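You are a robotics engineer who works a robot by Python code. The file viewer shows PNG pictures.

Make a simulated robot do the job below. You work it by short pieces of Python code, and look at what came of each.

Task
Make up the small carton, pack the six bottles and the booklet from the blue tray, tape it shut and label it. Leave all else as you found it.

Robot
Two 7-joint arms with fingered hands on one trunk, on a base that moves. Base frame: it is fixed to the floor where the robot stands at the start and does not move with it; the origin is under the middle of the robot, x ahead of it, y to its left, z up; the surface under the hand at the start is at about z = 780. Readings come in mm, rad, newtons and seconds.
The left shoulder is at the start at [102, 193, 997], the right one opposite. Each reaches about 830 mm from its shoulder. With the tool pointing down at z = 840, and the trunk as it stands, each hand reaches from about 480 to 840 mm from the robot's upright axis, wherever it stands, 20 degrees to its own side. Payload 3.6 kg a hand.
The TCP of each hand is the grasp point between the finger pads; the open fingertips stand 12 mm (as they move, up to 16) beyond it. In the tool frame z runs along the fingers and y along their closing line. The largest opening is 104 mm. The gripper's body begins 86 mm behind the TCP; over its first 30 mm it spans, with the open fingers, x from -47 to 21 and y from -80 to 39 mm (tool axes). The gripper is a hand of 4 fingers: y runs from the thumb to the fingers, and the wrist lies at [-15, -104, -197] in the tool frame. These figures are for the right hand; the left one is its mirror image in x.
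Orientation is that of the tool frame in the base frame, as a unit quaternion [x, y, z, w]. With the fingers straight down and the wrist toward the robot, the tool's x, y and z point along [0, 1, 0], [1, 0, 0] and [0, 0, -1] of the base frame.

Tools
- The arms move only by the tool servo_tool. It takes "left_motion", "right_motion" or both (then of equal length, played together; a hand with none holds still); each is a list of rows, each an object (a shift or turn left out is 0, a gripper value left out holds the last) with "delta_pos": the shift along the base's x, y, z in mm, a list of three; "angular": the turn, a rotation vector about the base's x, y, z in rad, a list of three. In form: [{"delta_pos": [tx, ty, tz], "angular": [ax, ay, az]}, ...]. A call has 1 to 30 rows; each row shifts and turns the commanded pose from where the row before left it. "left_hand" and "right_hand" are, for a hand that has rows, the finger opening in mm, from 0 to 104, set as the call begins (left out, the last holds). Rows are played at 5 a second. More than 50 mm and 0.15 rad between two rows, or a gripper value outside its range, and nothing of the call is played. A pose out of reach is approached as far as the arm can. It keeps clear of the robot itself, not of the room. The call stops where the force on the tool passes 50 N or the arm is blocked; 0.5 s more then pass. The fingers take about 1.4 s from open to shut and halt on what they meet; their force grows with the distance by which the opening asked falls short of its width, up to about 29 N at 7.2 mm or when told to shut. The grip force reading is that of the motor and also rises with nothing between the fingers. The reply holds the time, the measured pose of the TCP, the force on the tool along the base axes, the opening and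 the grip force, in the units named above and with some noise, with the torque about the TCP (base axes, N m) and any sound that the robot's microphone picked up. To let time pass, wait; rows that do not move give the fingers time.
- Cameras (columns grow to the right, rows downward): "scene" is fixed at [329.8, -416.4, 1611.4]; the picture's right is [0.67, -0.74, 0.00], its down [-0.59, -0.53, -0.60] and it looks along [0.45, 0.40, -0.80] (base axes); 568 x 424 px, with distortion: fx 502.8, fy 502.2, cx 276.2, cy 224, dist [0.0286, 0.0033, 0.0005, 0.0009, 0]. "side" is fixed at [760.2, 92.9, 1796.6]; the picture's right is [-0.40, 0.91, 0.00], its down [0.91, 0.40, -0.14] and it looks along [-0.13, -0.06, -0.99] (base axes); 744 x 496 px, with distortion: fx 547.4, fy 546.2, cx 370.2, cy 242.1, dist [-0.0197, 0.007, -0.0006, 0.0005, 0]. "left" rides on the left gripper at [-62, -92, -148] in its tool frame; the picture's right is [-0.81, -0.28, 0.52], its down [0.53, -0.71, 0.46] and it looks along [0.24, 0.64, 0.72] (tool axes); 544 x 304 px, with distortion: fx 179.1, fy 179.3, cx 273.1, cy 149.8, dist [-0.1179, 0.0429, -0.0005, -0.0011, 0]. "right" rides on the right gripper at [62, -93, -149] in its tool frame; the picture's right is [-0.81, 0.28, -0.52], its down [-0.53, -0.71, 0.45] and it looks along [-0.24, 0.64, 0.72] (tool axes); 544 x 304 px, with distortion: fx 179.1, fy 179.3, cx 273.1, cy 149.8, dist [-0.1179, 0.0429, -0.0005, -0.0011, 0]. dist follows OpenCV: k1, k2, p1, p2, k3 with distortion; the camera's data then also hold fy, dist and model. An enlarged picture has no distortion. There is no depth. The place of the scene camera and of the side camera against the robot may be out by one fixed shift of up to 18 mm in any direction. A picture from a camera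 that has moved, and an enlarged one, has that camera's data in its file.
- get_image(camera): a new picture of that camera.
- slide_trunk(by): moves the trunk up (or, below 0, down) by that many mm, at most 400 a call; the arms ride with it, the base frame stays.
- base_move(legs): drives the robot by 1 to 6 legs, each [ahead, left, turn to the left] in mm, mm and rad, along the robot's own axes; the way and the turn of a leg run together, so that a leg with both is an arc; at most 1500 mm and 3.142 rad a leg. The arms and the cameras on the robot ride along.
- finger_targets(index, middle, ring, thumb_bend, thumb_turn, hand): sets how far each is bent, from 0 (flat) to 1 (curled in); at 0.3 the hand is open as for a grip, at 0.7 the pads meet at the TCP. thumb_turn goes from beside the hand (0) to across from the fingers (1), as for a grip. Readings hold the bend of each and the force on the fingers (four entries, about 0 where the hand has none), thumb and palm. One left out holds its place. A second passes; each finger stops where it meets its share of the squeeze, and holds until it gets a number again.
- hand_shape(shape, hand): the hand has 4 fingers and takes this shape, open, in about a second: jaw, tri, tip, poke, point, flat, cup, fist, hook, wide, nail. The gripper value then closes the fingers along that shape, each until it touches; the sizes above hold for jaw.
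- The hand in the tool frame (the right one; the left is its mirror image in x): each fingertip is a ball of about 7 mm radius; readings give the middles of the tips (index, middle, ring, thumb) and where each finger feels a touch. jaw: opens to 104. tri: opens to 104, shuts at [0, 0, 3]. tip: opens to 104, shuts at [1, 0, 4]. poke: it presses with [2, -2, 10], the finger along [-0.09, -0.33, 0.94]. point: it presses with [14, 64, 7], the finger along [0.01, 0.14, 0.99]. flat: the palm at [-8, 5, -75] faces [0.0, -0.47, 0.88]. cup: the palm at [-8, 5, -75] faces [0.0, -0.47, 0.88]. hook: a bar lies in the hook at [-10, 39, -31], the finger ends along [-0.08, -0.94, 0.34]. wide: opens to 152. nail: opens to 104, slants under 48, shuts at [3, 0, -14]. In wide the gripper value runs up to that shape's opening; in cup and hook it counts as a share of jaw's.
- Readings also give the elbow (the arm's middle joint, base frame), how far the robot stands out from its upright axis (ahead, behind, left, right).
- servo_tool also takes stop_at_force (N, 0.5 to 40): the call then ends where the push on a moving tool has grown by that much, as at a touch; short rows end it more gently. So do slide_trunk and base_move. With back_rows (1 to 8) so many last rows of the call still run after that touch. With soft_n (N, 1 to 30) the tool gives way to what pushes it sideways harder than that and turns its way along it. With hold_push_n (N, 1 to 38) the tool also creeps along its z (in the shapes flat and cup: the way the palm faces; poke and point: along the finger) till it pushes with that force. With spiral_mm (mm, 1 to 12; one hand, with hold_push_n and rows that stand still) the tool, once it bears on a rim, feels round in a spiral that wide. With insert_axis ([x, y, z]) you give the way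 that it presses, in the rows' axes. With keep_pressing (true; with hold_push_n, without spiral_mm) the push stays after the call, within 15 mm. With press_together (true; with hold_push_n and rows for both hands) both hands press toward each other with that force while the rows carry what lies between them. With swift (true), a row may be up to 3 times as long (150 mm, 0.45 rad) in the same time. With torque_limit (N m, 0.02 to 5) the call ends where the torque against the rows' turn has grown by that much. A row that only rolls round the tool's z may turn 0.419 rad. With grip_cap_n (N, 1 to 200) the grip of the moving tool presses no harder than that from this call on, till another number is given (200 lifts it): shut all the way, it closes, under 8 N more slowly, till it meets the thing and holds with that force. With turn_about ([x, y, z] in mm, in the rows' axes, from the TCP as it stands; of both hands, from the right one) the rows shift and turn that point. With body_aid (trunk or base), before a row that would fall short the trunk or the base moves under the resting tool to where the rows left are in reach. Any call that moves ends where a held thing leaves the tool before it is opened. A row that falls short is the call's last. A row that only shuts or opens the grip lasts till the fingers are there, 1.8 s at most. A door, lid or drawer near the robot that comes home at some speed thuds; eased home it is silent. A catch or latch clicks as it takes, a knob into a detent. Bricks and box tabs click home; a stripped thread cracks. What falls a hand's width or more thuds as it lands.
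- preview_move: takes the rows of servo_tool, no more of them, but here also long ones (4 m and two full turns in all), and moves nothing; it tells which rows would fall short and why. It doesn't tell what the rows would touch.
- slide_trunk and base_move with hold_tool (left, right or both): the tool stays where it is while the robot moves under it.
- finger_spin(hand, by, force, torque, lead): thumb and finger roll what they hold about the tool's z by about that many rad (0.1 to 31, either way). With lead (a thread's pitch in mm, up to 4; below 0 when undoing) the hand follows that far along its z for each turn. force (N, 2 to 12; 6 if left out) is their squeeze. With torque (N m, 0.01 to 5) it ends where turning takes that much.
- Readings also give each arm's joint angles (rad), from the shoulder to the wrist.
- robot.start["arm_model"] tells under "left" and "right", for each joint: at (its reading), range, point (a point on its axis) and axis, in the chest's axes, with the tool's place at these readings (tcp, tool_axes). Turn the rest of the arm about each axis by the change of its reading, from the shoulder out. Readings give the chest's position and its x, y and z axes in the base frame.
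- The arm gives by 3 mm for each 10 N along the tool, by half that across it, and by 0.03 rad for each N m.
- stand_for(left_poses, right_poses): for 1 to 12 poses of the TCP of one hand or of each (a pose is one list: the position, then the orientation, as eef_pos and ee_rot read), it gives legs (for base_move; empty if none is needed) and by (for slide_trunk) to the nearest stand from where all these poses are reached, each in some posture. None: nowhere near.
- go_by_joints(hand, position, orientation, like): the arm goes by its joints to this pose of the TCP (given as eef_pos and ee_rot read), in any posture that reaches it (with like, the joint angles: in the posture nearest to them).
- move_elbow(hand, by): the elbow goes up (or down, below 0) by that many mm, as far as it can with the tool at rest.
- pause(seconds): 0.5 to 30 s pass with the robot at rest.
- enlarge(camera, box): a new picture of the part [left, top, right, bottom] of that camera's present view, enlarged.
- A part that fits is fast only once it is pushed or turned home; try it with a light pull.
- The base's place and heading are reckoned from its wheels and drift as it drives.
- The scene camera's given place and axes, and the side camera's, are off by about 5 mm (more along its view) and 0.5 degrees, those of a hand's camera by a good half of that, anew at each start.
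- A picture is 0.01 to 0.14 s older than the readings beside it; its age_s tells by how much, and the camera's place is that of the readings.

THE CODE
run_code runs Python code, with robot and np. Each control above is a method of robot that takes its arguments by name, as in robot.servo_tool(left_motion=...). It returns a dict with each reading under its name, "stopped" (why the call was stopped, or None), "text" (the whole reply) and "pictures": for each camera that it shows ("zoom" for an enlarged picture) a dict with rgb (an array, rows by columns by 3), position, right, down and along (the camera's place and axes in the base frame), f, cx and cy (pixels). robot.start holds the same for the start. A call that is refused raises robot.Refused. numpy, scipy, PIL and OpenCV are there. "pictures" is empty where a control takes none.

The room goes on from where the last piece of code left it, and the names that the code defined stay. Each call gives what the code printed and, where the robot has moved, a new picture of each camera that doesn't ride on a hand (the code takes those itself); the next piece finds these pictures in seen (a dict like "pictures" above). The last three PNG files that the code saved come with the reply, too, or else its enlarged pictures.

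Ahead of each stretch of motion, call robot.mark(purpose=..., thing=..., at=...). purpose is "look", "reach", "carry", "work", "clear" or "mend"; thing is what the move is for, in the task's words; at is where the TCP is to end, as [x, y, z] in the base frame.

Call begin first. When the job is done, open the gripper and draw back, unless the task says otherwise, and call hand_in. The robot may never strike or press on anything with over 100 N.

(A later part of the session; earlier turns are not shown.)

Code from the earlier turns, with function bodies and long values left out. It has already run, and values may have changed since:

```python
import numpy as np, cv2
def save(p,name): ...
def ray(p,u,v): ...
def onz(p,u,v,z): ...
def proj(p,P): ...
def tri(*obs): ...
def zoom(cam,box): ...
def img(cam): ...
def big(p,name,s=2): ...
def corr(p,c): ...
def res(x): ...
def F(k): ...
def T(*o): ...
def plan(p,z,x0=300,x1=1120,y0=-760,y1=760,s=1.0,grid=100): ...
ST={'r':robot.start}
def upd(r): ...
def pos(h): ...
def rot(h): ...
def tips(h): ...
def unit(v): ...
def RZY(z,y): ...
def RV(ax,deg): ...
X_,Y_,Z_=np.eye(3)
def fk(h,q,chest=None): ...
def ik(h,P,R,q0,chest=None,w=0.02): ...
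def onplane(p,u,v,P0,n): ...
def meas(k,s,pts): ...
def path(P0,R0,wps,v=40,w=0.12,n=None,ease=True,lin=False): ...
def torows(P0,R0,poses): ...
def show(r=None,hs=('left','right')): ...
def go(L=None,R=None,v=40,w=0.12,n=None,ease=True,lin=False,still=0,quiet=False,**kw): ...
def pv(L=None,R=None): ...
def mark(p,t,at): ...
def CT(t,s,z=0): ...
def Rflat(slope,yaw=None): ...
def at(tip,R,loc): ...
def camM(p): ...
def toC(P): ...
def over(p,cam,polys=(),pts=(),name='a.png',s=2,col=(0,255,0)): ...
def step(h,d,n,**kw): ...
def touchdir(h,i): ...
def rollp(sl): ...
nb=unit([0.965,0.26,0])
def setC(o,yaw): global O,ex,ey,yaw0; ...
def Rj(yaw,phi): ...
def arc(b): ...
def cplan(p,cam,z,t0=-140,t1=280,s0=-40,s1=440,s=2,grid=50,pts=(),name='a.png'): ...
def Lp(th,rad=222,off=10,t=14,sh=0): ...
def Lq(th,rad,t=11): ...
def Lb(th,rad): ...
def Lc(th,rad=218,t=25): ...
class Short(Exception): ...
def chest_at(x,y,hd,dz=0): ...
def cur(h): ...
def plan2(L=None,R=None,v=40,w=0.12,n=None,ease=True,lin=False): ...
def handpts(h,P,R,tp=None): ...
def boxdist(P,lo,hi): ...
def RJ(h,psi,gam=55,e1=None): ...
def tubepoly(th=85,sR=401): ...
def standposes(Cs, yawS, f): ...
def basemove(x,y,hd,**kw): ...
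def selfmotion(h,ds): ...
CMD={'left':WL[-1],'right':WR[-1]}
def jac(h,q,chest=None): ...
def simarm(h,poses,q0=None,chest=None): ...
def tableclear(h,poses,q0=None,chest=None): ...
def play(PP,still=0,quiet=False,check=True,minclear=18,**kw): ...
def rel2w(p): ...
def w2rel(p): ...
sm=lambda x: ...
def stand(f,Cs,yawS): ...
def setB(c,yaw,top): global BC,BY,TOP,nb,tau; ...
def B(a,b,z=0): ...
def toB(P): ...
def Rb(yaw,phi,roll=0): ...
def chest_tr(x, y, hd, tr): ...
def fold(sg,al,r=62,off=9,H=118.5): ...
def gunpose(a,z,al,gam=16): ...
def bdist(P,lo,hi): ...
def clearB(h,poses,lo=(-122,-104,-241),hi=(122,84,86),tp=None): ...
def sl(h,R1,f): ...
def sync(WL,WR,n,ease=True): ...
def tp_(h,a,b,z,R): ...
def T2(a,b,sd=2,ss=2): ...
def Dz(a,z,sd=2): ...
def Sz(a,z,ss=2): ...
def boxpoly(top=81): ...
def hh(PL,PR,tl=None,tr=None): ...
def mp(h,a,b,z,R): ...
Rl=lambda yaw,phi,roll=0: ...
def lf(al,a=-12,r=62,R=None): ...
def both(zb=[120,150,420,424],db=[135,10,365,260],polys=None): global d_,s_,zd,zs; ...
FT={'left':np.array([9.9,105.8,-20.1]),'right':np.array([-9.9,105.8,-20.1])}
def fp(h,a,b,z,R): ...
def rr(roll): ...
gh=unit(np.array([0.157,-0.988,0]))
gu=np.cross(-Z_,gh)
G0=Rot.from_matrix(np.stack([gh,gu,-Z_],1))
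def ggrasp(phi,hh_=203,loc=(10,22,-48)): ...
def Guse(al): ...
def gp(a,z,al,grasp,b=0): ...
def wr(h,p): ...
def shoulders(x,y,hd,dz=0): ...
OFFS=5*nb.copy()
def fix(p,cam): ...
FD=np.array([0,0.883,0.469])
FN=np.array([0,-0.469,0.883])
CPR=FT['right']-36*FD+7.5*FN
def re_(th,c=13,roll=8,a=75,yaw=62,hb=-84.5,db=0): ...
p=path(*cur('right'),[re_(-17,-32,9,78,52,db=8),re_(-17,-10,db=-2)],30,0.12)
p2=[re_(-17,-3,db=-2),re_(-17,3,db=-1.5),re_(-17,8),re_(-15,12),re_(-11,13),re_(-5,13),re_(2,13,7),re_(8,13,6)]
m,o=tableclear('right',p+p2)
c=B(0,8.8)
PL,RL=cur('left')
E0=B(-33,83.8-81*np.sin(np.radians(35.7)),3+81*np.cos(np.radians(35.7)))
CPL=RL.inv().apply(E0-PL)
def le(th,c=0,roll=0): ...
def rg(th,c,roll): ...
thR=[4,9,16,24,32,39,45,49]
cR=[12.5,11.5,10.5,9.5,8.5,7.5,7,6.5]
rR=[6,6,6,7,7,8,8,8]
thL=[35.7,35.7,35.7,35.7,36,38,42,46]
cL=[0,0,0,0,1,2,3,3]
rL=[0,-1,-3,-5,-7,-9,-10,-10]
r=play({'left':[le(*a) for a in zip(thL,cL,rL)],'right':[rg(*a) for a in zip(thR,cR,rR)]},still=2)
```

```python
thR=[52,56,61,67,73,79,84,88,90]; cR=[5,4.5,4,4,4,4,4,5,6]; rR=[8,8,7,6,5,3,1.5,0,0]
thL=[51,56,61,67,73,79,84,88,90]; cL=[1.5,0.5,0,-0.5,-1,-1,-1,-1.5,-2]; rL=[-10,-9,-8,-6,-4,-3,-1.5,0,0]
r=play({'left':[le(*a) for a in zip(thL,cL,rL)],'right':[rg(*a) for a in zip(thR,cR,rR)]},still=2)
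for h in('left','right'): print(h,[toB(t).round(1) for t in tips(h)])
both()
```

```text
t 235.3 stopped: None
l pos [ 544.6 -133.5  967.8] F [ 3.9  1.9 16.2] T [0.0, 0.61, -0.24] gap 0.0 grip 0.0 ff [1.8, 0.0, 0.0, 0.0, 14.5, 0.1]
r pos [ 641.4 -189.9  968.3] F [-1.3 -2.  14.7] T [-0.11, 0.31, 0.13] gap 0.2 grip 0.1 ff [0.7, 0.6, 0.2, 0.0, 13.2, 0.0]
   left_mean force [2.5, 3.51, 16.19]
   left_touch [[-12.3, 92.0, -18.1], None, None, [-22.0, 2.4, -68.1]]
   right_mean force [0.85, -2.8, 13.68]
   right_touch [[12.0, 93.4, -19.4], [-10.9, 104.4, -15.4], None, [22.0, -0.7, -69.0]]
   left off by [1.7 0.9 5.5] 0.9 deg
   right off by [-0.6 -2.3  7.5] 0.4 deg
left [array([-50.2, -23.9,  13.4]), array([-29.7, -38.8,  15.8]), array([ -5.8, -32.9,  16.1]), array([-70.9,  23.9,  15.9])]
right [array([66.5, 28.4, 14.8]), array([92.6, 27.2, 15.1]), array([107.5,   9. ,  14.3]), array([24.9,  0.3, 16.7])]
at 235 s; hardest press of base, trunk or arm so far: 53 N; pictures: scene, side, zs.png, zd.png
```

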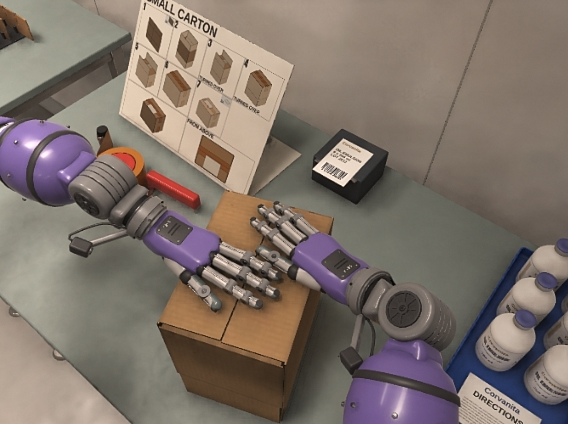

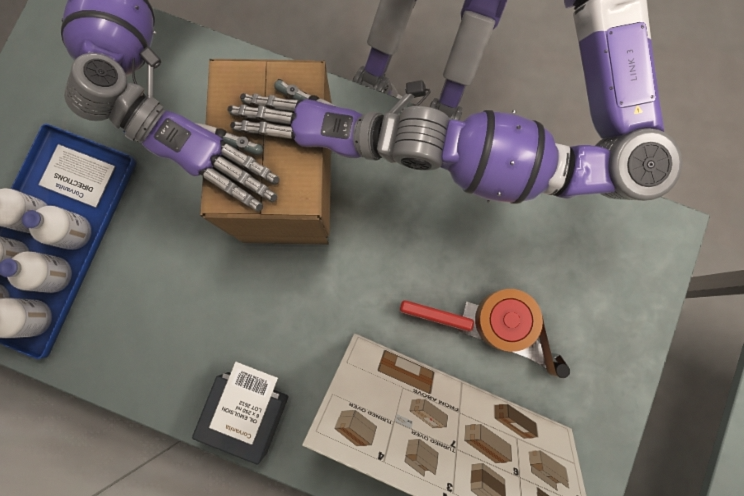

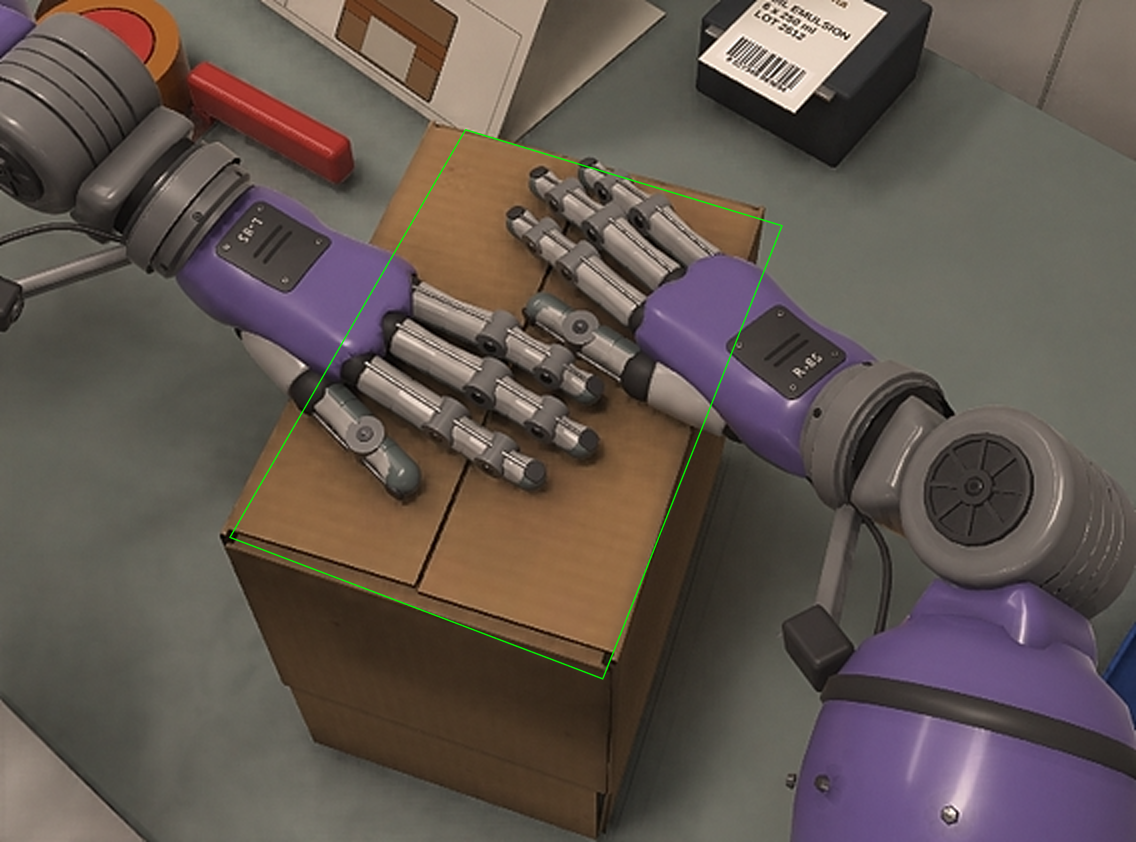

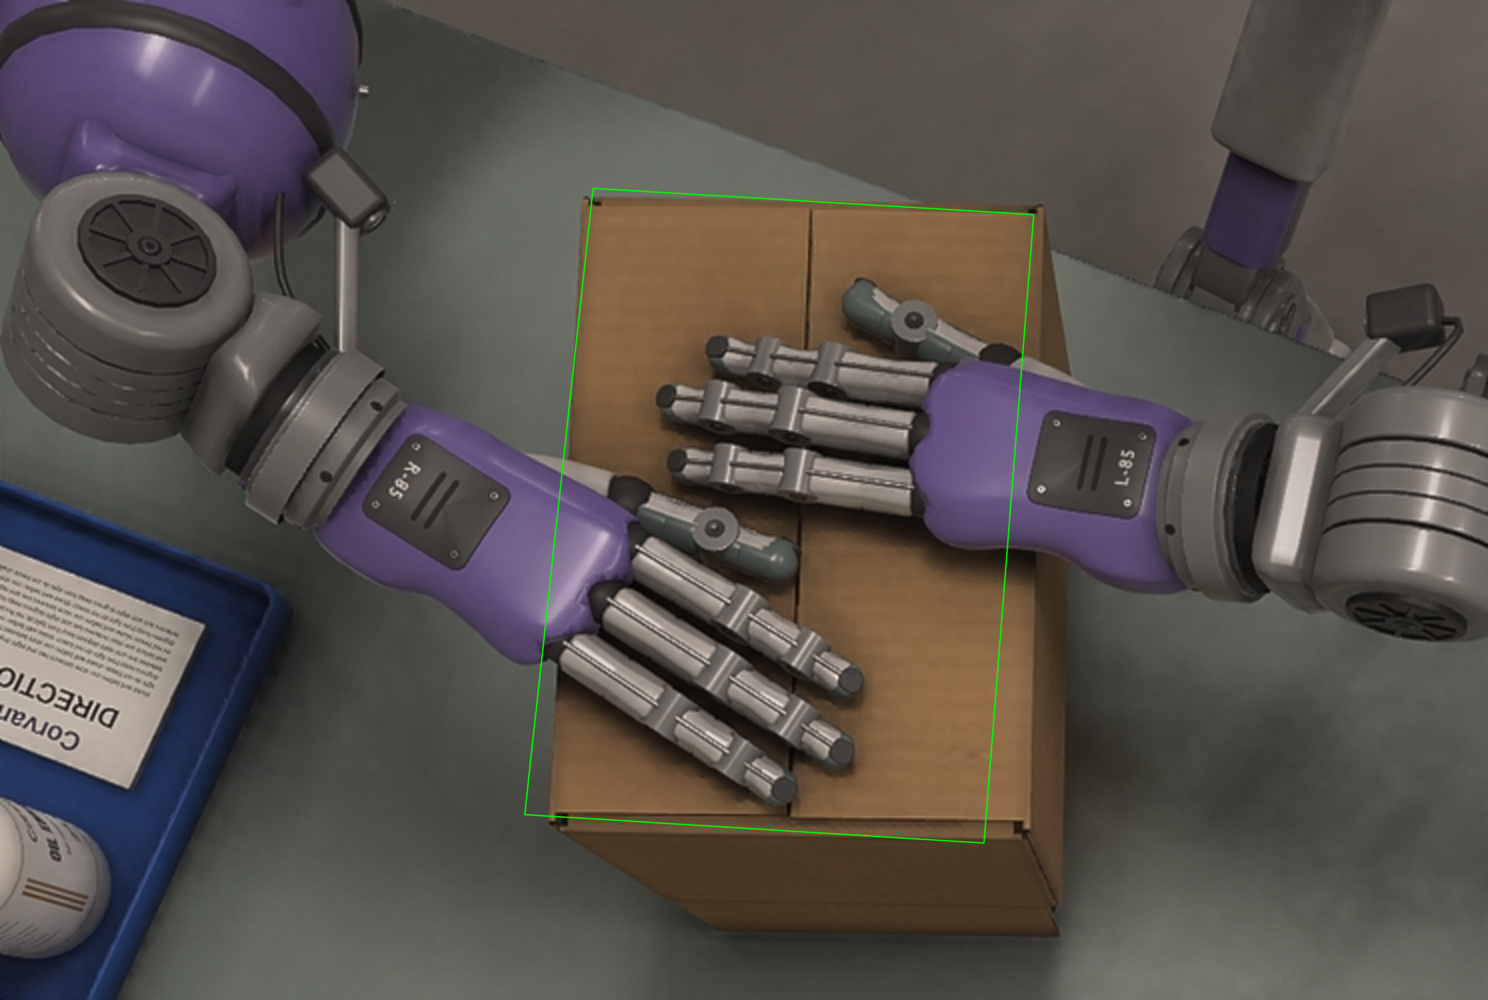

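```python
for n,a,b in[('NR',(586,199),(614,660)),('NL',(1041,207),(224,535)),('FR',(552,821),(764,207)),('FL',(1028,834),(432,123)),('seam near',(811,211),(418,586))]:
    X,e=T2(a,b); print(n,X.round(1),np.round(e,1),toB(X).round(1))
print('seam far',toB(Dz((790,816),1025.5)).round(1),'seam near',toB(Dz((811,211),1025.5)).round(1))
g1=zoom('scene',[85,115,215,225]); big(g1,'g1.png',2.4)
g2=zoom('side',[390,280,580,400]); big(g2,'g2.png',2)
```

```text
NR [ 511.5 -282.4 1024.9] [0.8 0.8] [-111.8  -83.4    3.9]
NL [ 445.8 -128.  1023.4] [0.8 0.8] [-119.8   84.3    2.4]
FR [ 726.  -189.9 1026. ] [0.8 0.8] [121.5 -71.    5. ]
FL [ 661.   -33.8 1023.1] [0.2 0.2] [114.7  97.9   2.1]
seam near [ 482.3 -204.1 1025.7] [0.7 0.7] [-111.9    0.2    4.7]
seam far [114.   13.5   4.5] seam near [-112.4    0.7    4.5]
at 235 s; hardest press of base, trunk or arm so far: 53 N; pictures: g1.png, g2.png
```

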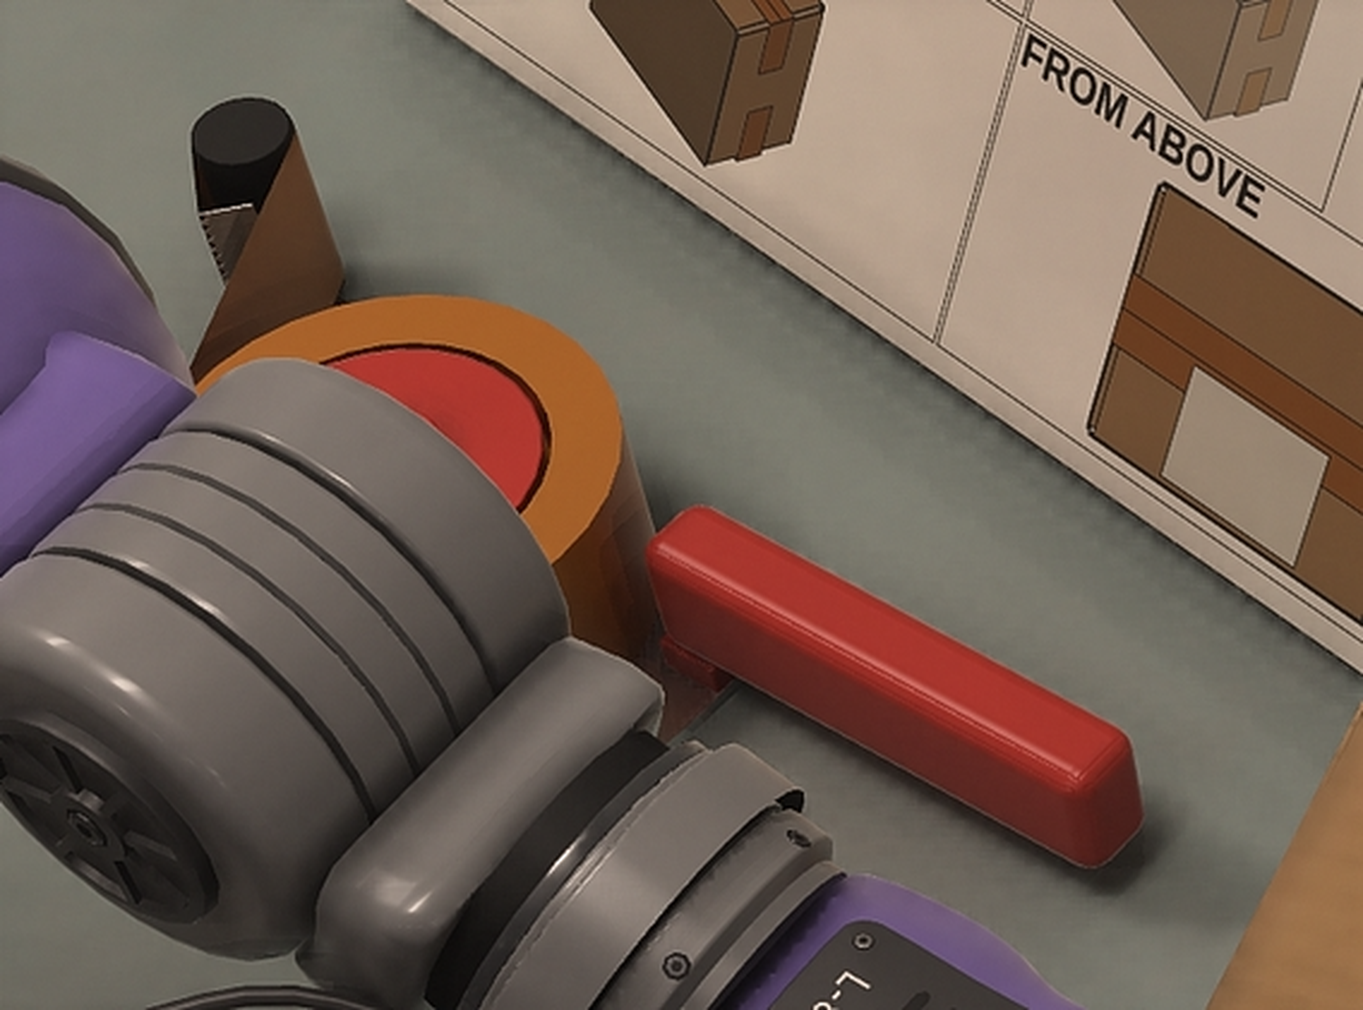

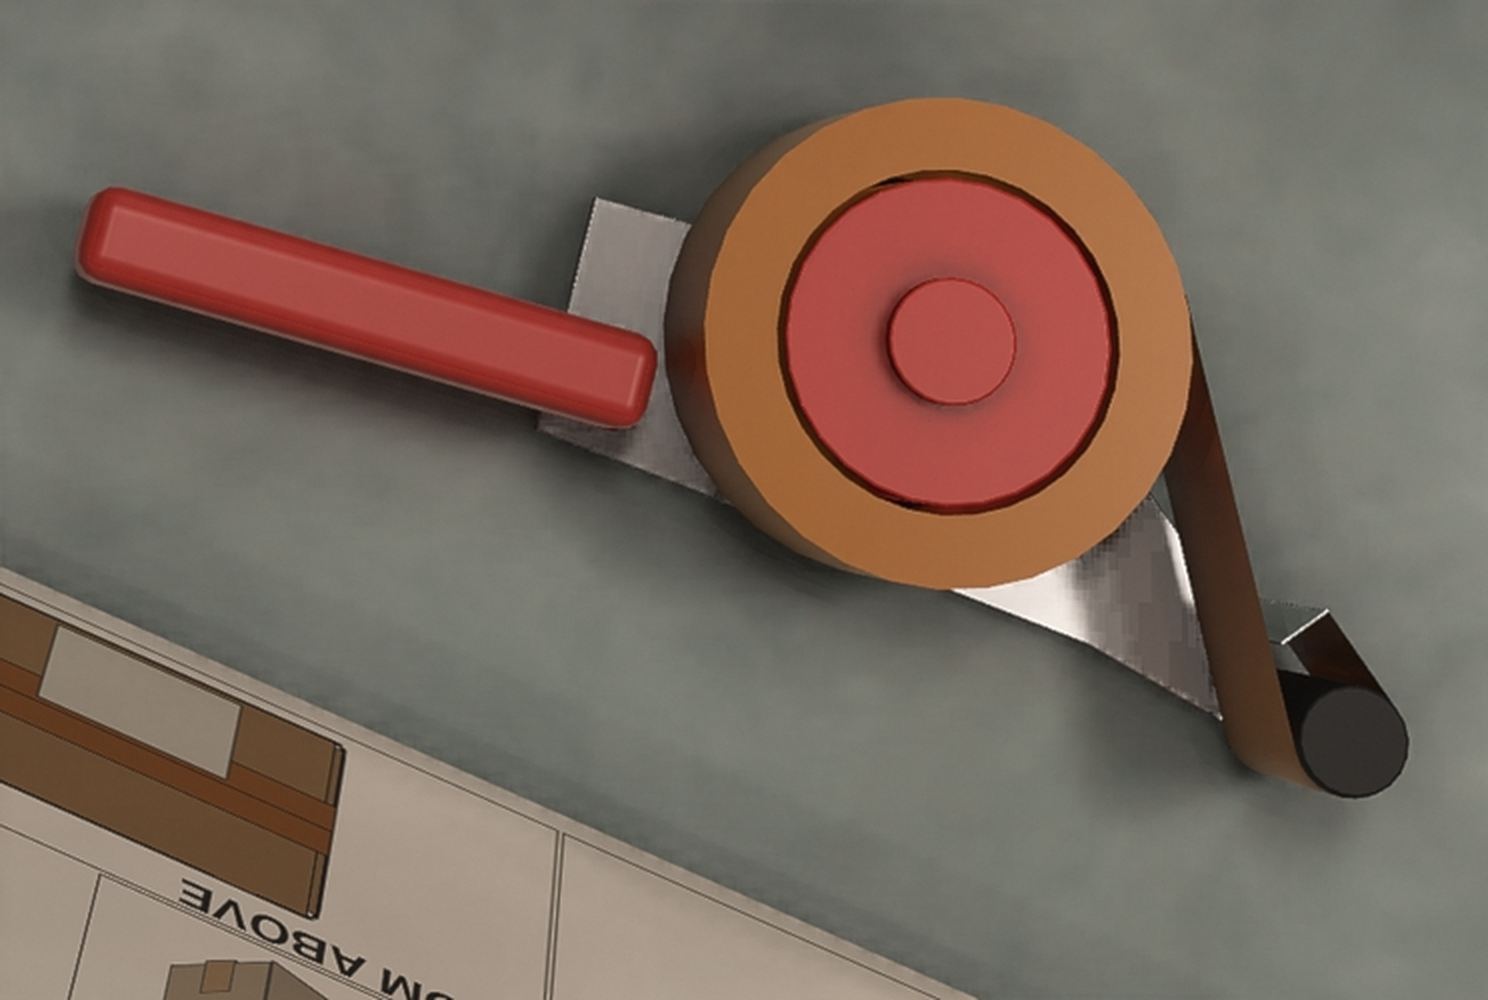

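```python
c=B(0.9,7.0); setB(c[:2],23.5,1021)
GP0=np.array([707.2,426.1,811.5])-OFFS
def circ(h,u,r,w,n=24): return [(h+r*np.cos(t),u+r*np.sin(t),w) for t in np.linspace(0,2*np.pi,n+1)]
def gunpolys(P=None,G=None,hd=(166,290,25.5,46.5,-14.5,18.5)):
    P=GP0 if P is None else P; G=G0 if G is None else G
    h0,h1,u0,u1,w0,w1=hd
    L=[circ(0,0,12,-26.5),circ(0,0,12,26.5),circ(103.5,61.2,54,-27.5),circ(103.5,61.2,54,26.5),[(10.6,25.6,-26.5),(10.6,25.6,26.5)]]
    for w in(w0,w1): L.append([(h0,u0,w),(h1,u0,w),(h1,u1,w),(h0,u1,w),(h0,u0,w)])
    for h in(h0,h1):
        for u in(u0,u1): L.append([(h,u,w0),(h,u,w1)])
    return [P+G.apply(np.array(l,float)) for l in L]
over(g1,'scene',gunpolys(),name='g1.png',s=2.4); over(g2,'side',gunpolys(),name='g2.png',s=2)
```

```text
at 235 s; hardest press of base, trunk or arm so far: 53 N; pictures: g1.png, g2.png
```

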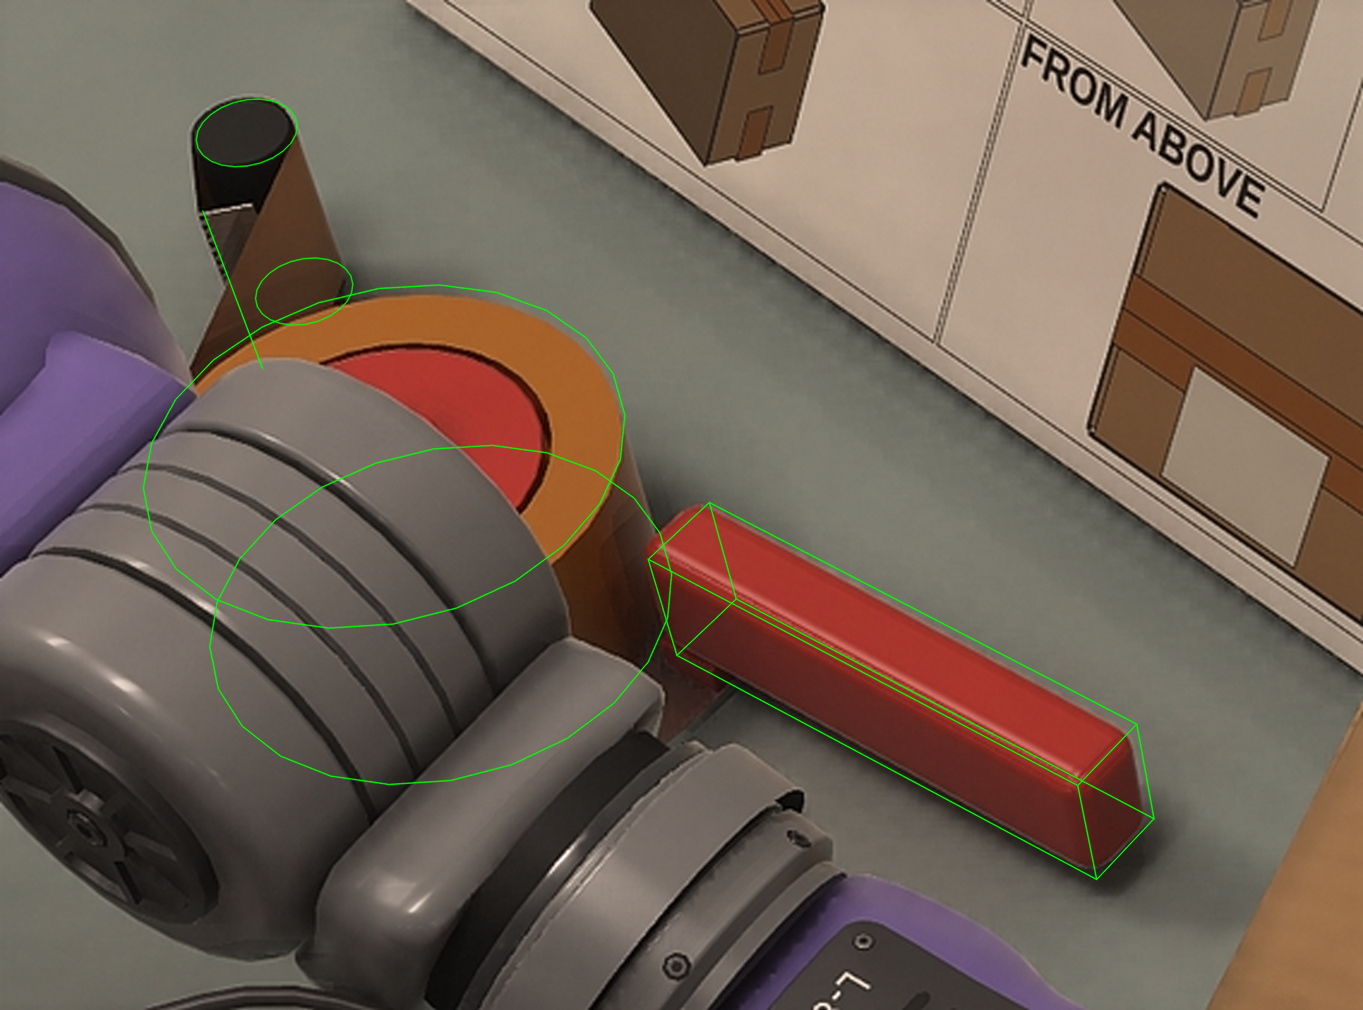

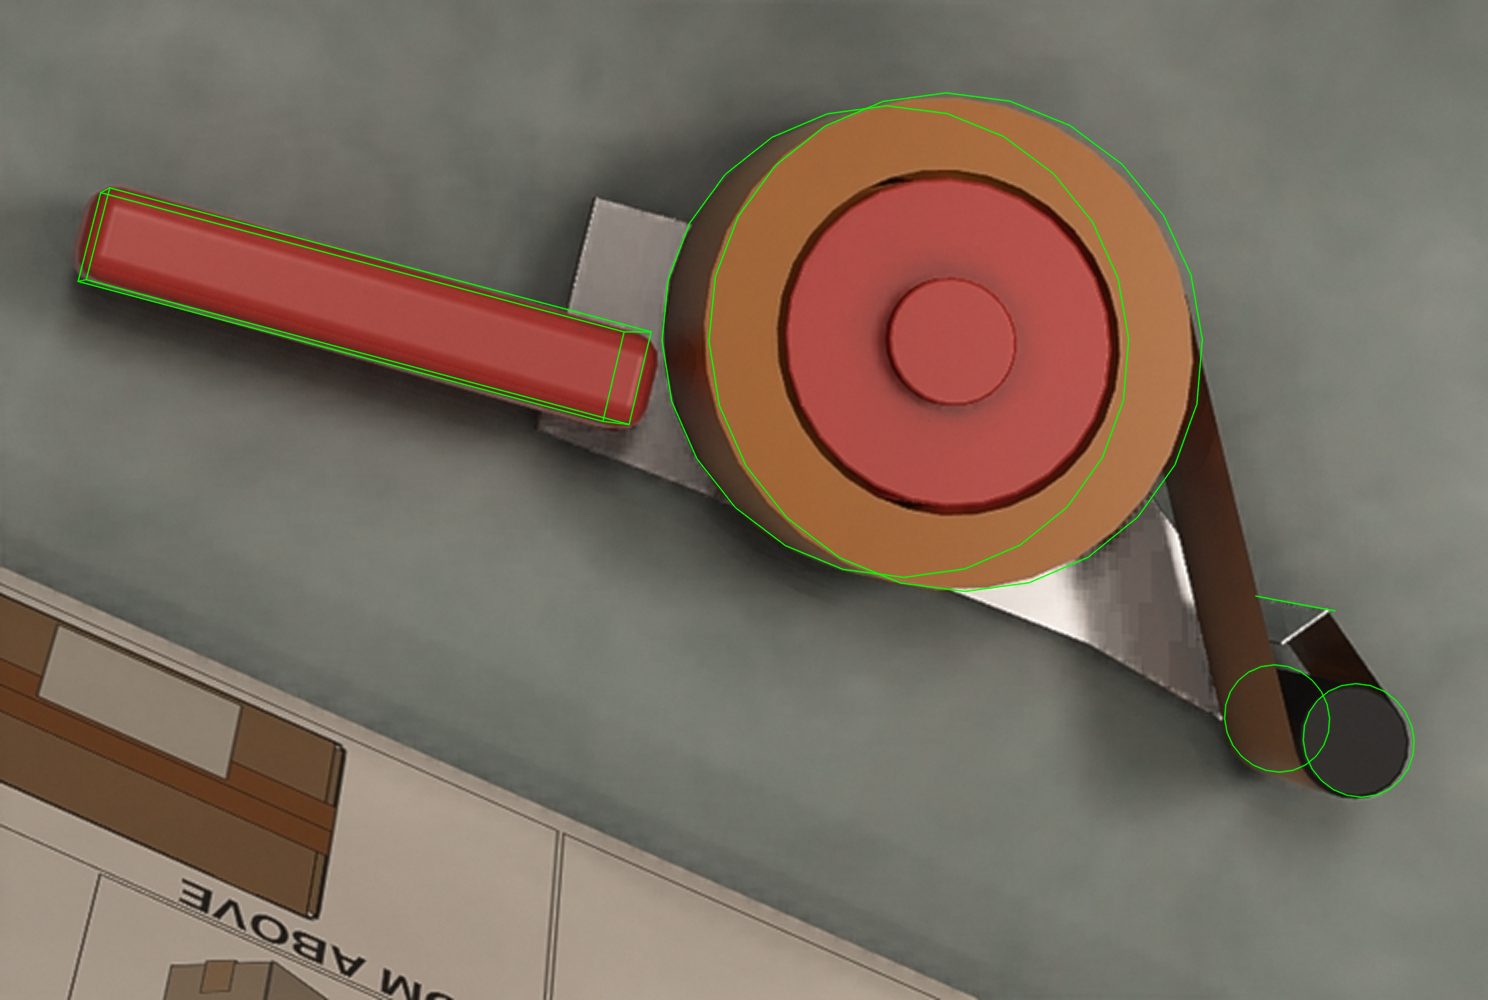

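```python
PR,RR=cur('right'); loc=np.array([22,-0.7,-69.]); pv_=PR+RR.apply(loc); fdir=RR.apply(FD)
def rr(f): return at(pv_+1.5*f*Z_,RV(tau,-5.5*f)*RV(fdir,3*f)*RR,loc)
PL,RL=cur('left')
WL=[(PL+z*Z_+d*nb,RL) for z,d in[(2,0),(6,0),(12,1),(22,5),(34,14)]]
WR=[rr(f) for f in(0.4,0.8,1,1,1)]
mark('clear','carton bottom flaps: the right hand holds them, the left lets go',WL[-1][0])
r=play({'left':WL,'right':WR},still=1)
print([toB(t).round(1) for t in tips('right')])
def RG(phi): return Rj(9.03,phi)
def gpt(h,u,z): return GP0+h*gh+u*gu+(z-811.5)*Z_
HT=np.array([11,39.4,-7.4])
hov=at(gpt(226,10,880),RG(-20),HT); print(hov[0])
W=[(PL+70*Z_+90*nb+20*tau,Rb(-80,20)),(np.array([600,120,985.]),Rj(-22,0)),hov]
p=path(*cur('left'),W,45,0.13)
m,o=tableclear('left',p); print(len(p),m,o[-1][0].round(2),o[-1][1][3].round(),[round(e) for _,_,e in o])
print(clearB('left',p,lo=(-122,-86,-241),hi=(122,86,8),tp=np.array(ST['r']['left_fingertips'])))
both()
```

```text
t 237.7 stopped: None
l pos [ 539.6 -122.1  994.4] F [ 1.4 -1.5  1.4] T [-0.04, 0.02, -0.01] gap 96.0 grip 0.0 ff [0.0, 0.1, 0.0, 0.1, 0.0, 0.0]
r pos [ 641.5 -194.2  967.9] F [ 0.2 -1.1 13.4] T [0.94, -0.16, 0.02] gap 0.2 grip 0.1 ff [5.2, 2.4, 3.4, 0.0, 1.7, 0.0]
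   right_touch [[12.1, 95.2, -21.3], [-11.2, 106.1, -16.8], [-33.6, 96.5, -21.1], [24.7, 4.1, -64.3]]
   left off by [ 2.3 -0.5 -1.9] 0.4 deg
   right off by [ 0.2 -1.5  8.2] 2.0 deg
[array([66.5, 16.7, 10.9]), array([92.7, 13.8, 11.2]), array([106.4,  -6. ,  11.7]), array([25. , -8.7, 13.9])]
[697.1 179.5 886.5]
15 261.3754223882281 [ 1.9  0.8 -1.4  1.5  1.2 -1.4  0.9] [ 425.  351. 1113.] [0, 0, 0, 0, 0, 0, 0, 0, 0, 0, 0, 0, 0, 0, 0]
[13, 26, 34, 36, 38, 29, 39, 59, 84, 98, 119, 144, 138, 126, 123]
at 238 s; hardest press of base, trunk or arm so far: 53 N; pictures: scene, side, zs.png, zd.png
```

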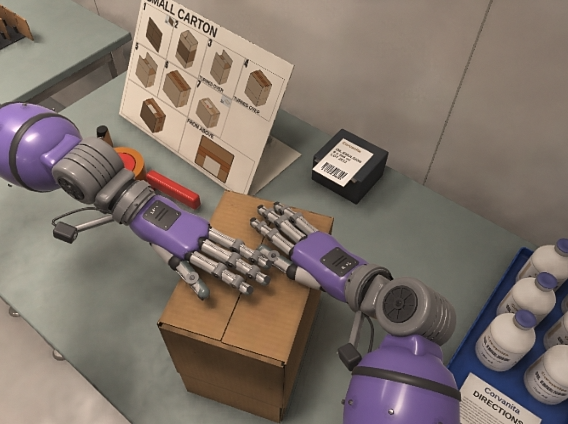

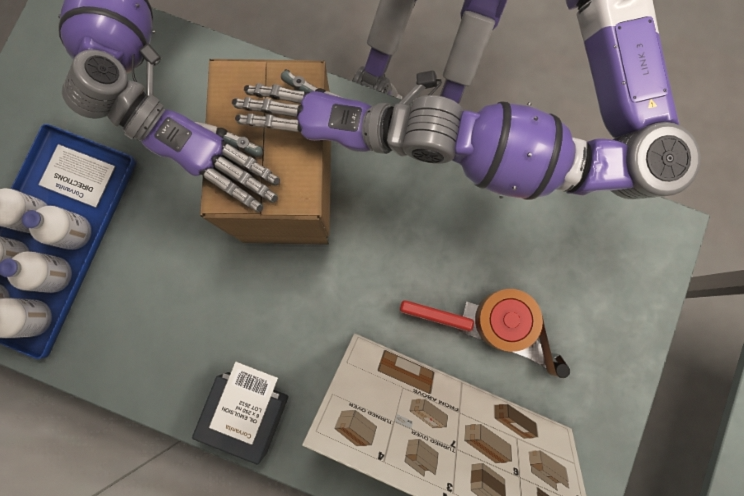

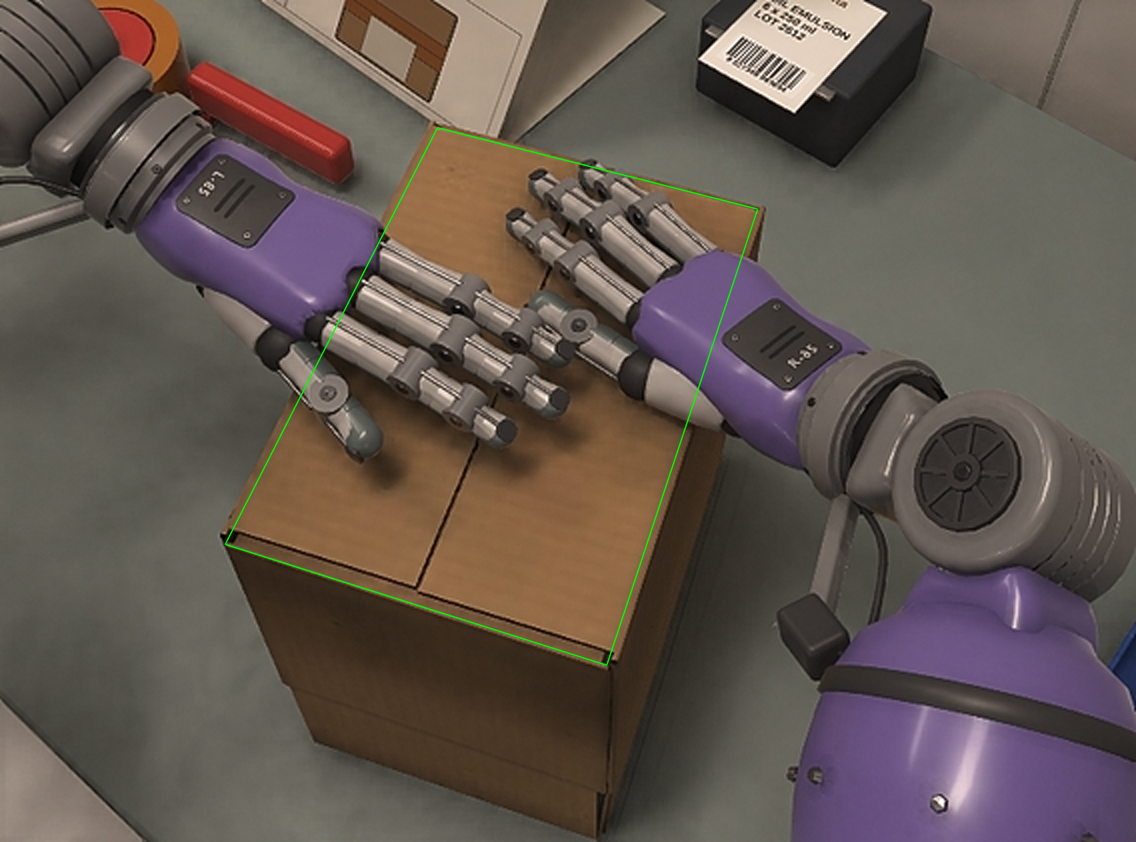

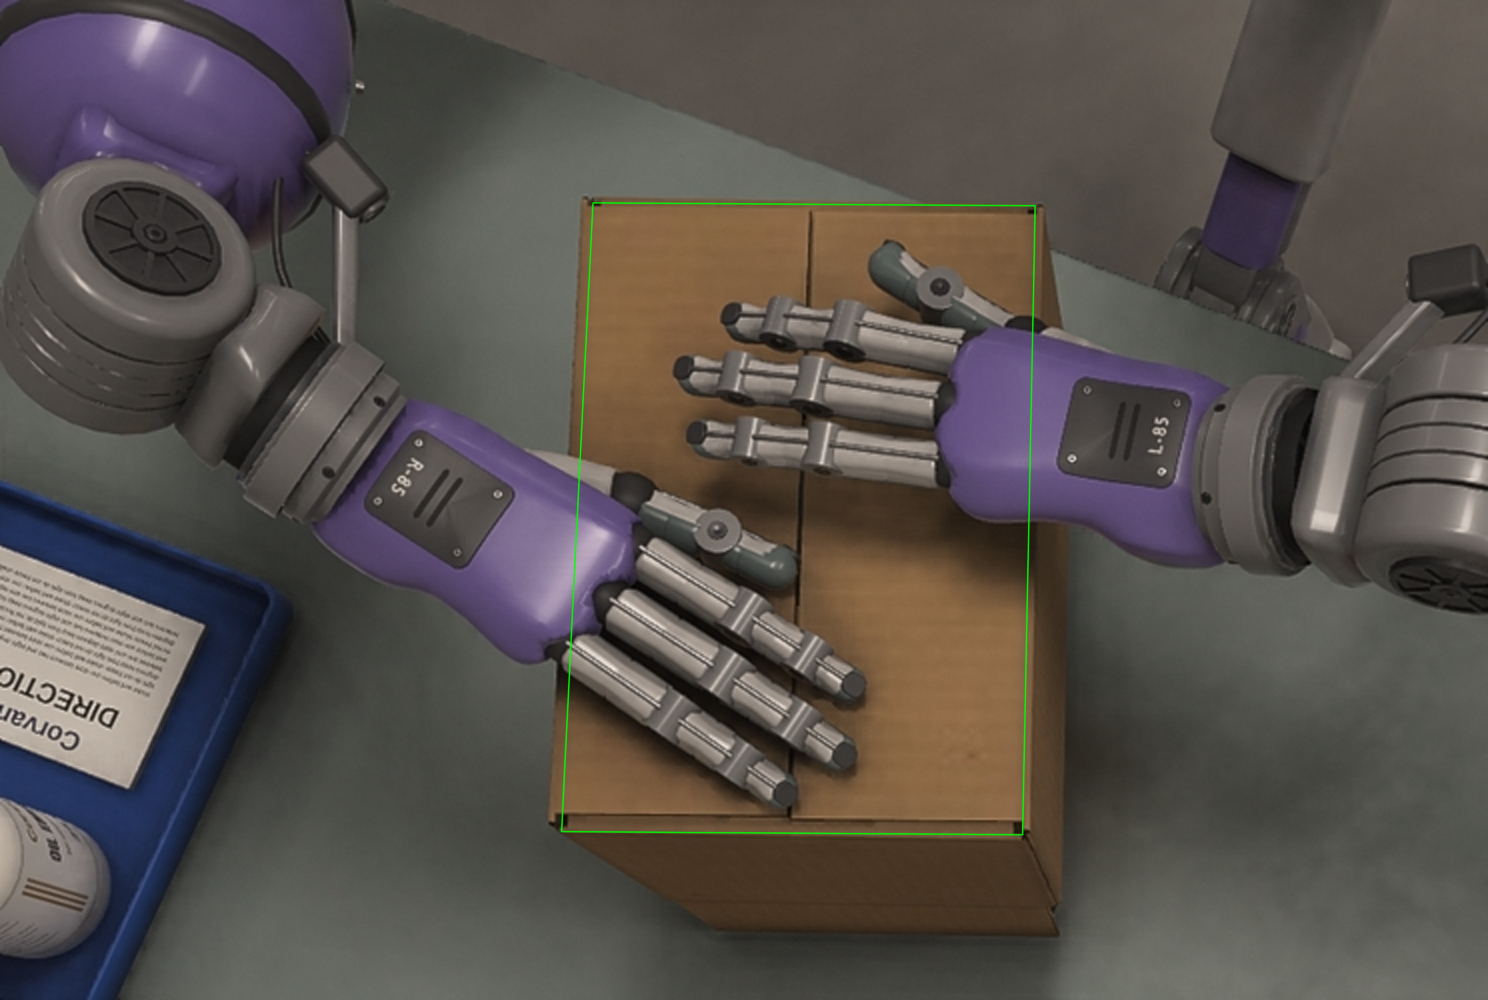

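```python
mark('reach','tape gun',at(gpt(226,10,790),RG(-20),HT)[0])
r=play({'left':p})
r=upd(robot.hand_shape(shape='hook',hand='left')); show(r)
print(r['left_fingertips'],r['left_bend'],r['left_finger_gap'])
def gview(gz=[100,110,240,230],gd=[370,240,590,400],polys=None,pts=None,hand=True):
    global g1,g2,hl
    g1=zoom('scene',gz); g2=zoom('side',gd); pts=list(tips('left')) if pts is None else pts
    polys=[] if polys is None else polys
    over(g1,'scene',polys,pts,name='g1.png',s=2); over(g2,'side',polys,pts,name='g2.png',s=1.6)
    if hand: hl=zoom('left',[170,60,390,250]); over(hl,'left',polys,pts,name='hl.png',s=2)
gview([100,60,240,200])
```

```text
t 241.2 stopped: None
l pos [701.4 182.2 883.9] F [-0.4  0.2 -0.1] T [-0.03, -0.02, 0.0] gap 96.0 grip 0.1 ff [0.1, 0.0, 0.0, 0.1, 0.0, 0.0]
   right_touch [[11.7, 93.6, -20.0], [-11.1, 104.8, -15.0], [-31.8, 95.1, -19.8], None]
   left off by [ 4.3  2.7 -2.6] 0.5 deg
t 242.1 stopped: None
l pos [701.3 182.1 884.1] F [-0.1  0.1 -0.8] T [0.01, -0.04, -0.01] gap 40.0 grip 0.1 ff [0.1, 0.1, 0.0, 0.1, 0.0, 0.0]
r pos [ 642.4 -191.9  968.5] F [ 0.2 -1.4 14. ] T [1.13, -0.24, -0.04] gap 95.9 grip 0.1 ff [5.6, 4.6, 3.5, 0.1, 0.5, 0.0]
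   right_touch [[12.3, 94.0, -20.2], [-11.1, 103.8, -14.5], [-33.3, 96.5, -19.8], None]
[[-7.7, 33.6, -15.6], [11.6, 40.8, -7.6], [28.2, 33.6, -13.9], [-49.1, 48.2, -43.0]] [0.58, 0.48, 0.54, 0.79, 0.15] 40.0
at 242 s; hardest press of base, trunk or arm so far: 53 N; pictures: scene, side, g1.png, g2.png, hl.png
```

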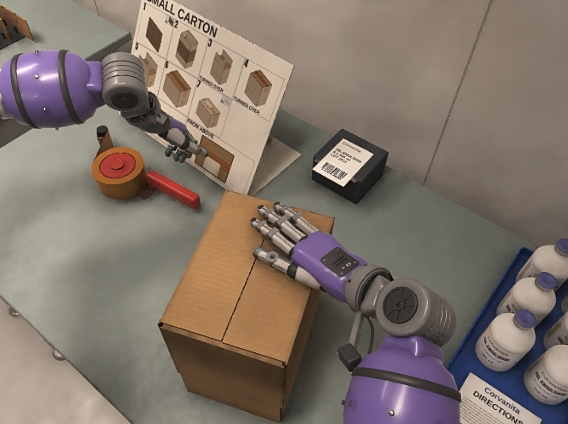

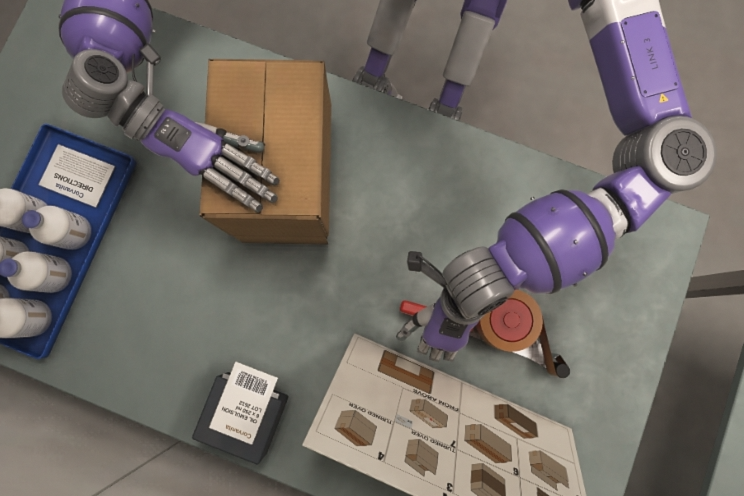

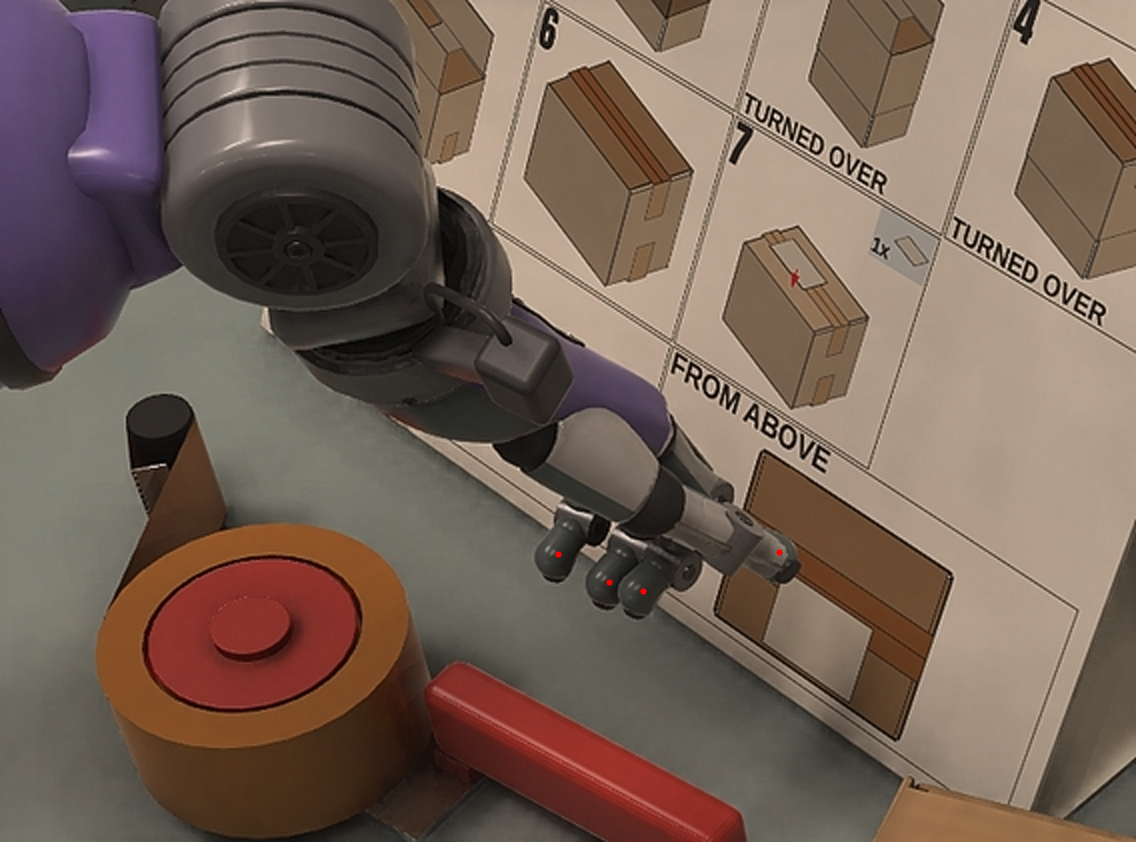

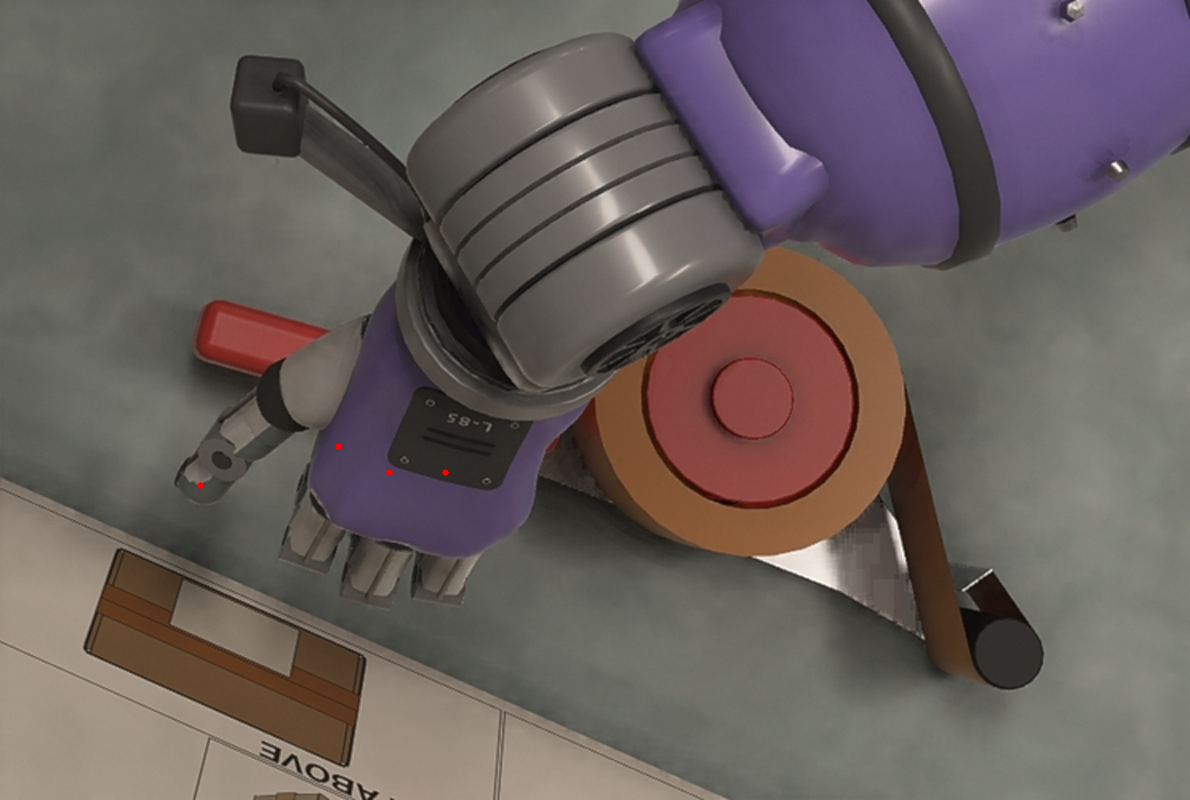

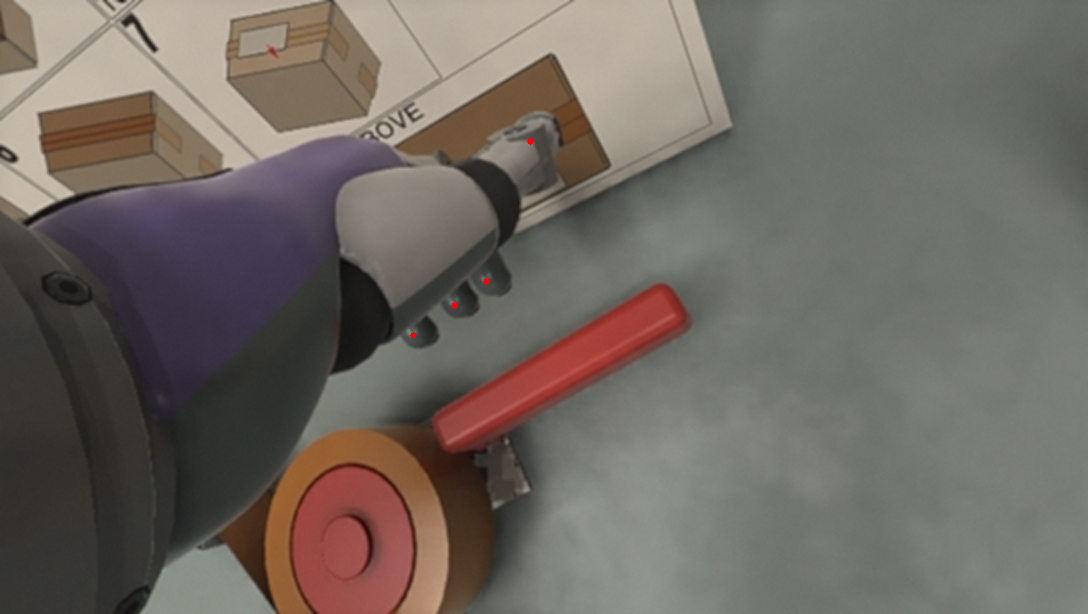

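```python
r=upd(robot.finger_targets(hand='left',index=0.66,middle=0.66,ring=0.66,thumb_bend=0.25,thumb_turn=1.0)); show(r)
print(r['left_fingertips'],r['left_bend'],r['left_finger_gap'])
gview([130,90,230,200])
```

```text
t 243.4 stopped: None
l pos [701.3 182.  884.1] F [ 0.2 -0.7  0. ] T [0.02, -0.01, 0.03] gap 73.3 grip 0.1 ff [0.0, 0.0, 0.0, 0.0, 0.1, 0.1]
r pos [ 642.4 -192.   968.4] F [ 0.  -0.8 14.8] T [1.13, -0.23, -0.02] gap 0.0 grip 0.0 ff [5.2, 4.7, 3.5, 0.0, 0.7, 0.0]
   left_mean force [-0.12, -0.31, -0.22]
   right_mean force [0.61, -0.98, 14.12]
   right_touch [[12.0, 93.4, -20.2], [-10.7, 104.0, -15.9], [-33.2, 96.0, -20.0], None]
[[-6.3, 11.4, -6.9], [11.0, 11.4, 1.0], [27.4, 8.9, -3.5], [-76.1, -41.0, -20.7]] [0.72, 0.68, 0.71, 0.33, 0.39] 73.3
at 243 s; hardest press of base, trunk or arm so far: 53 N; pictures: scene, side, g1.png, g2.png, hl.png
```

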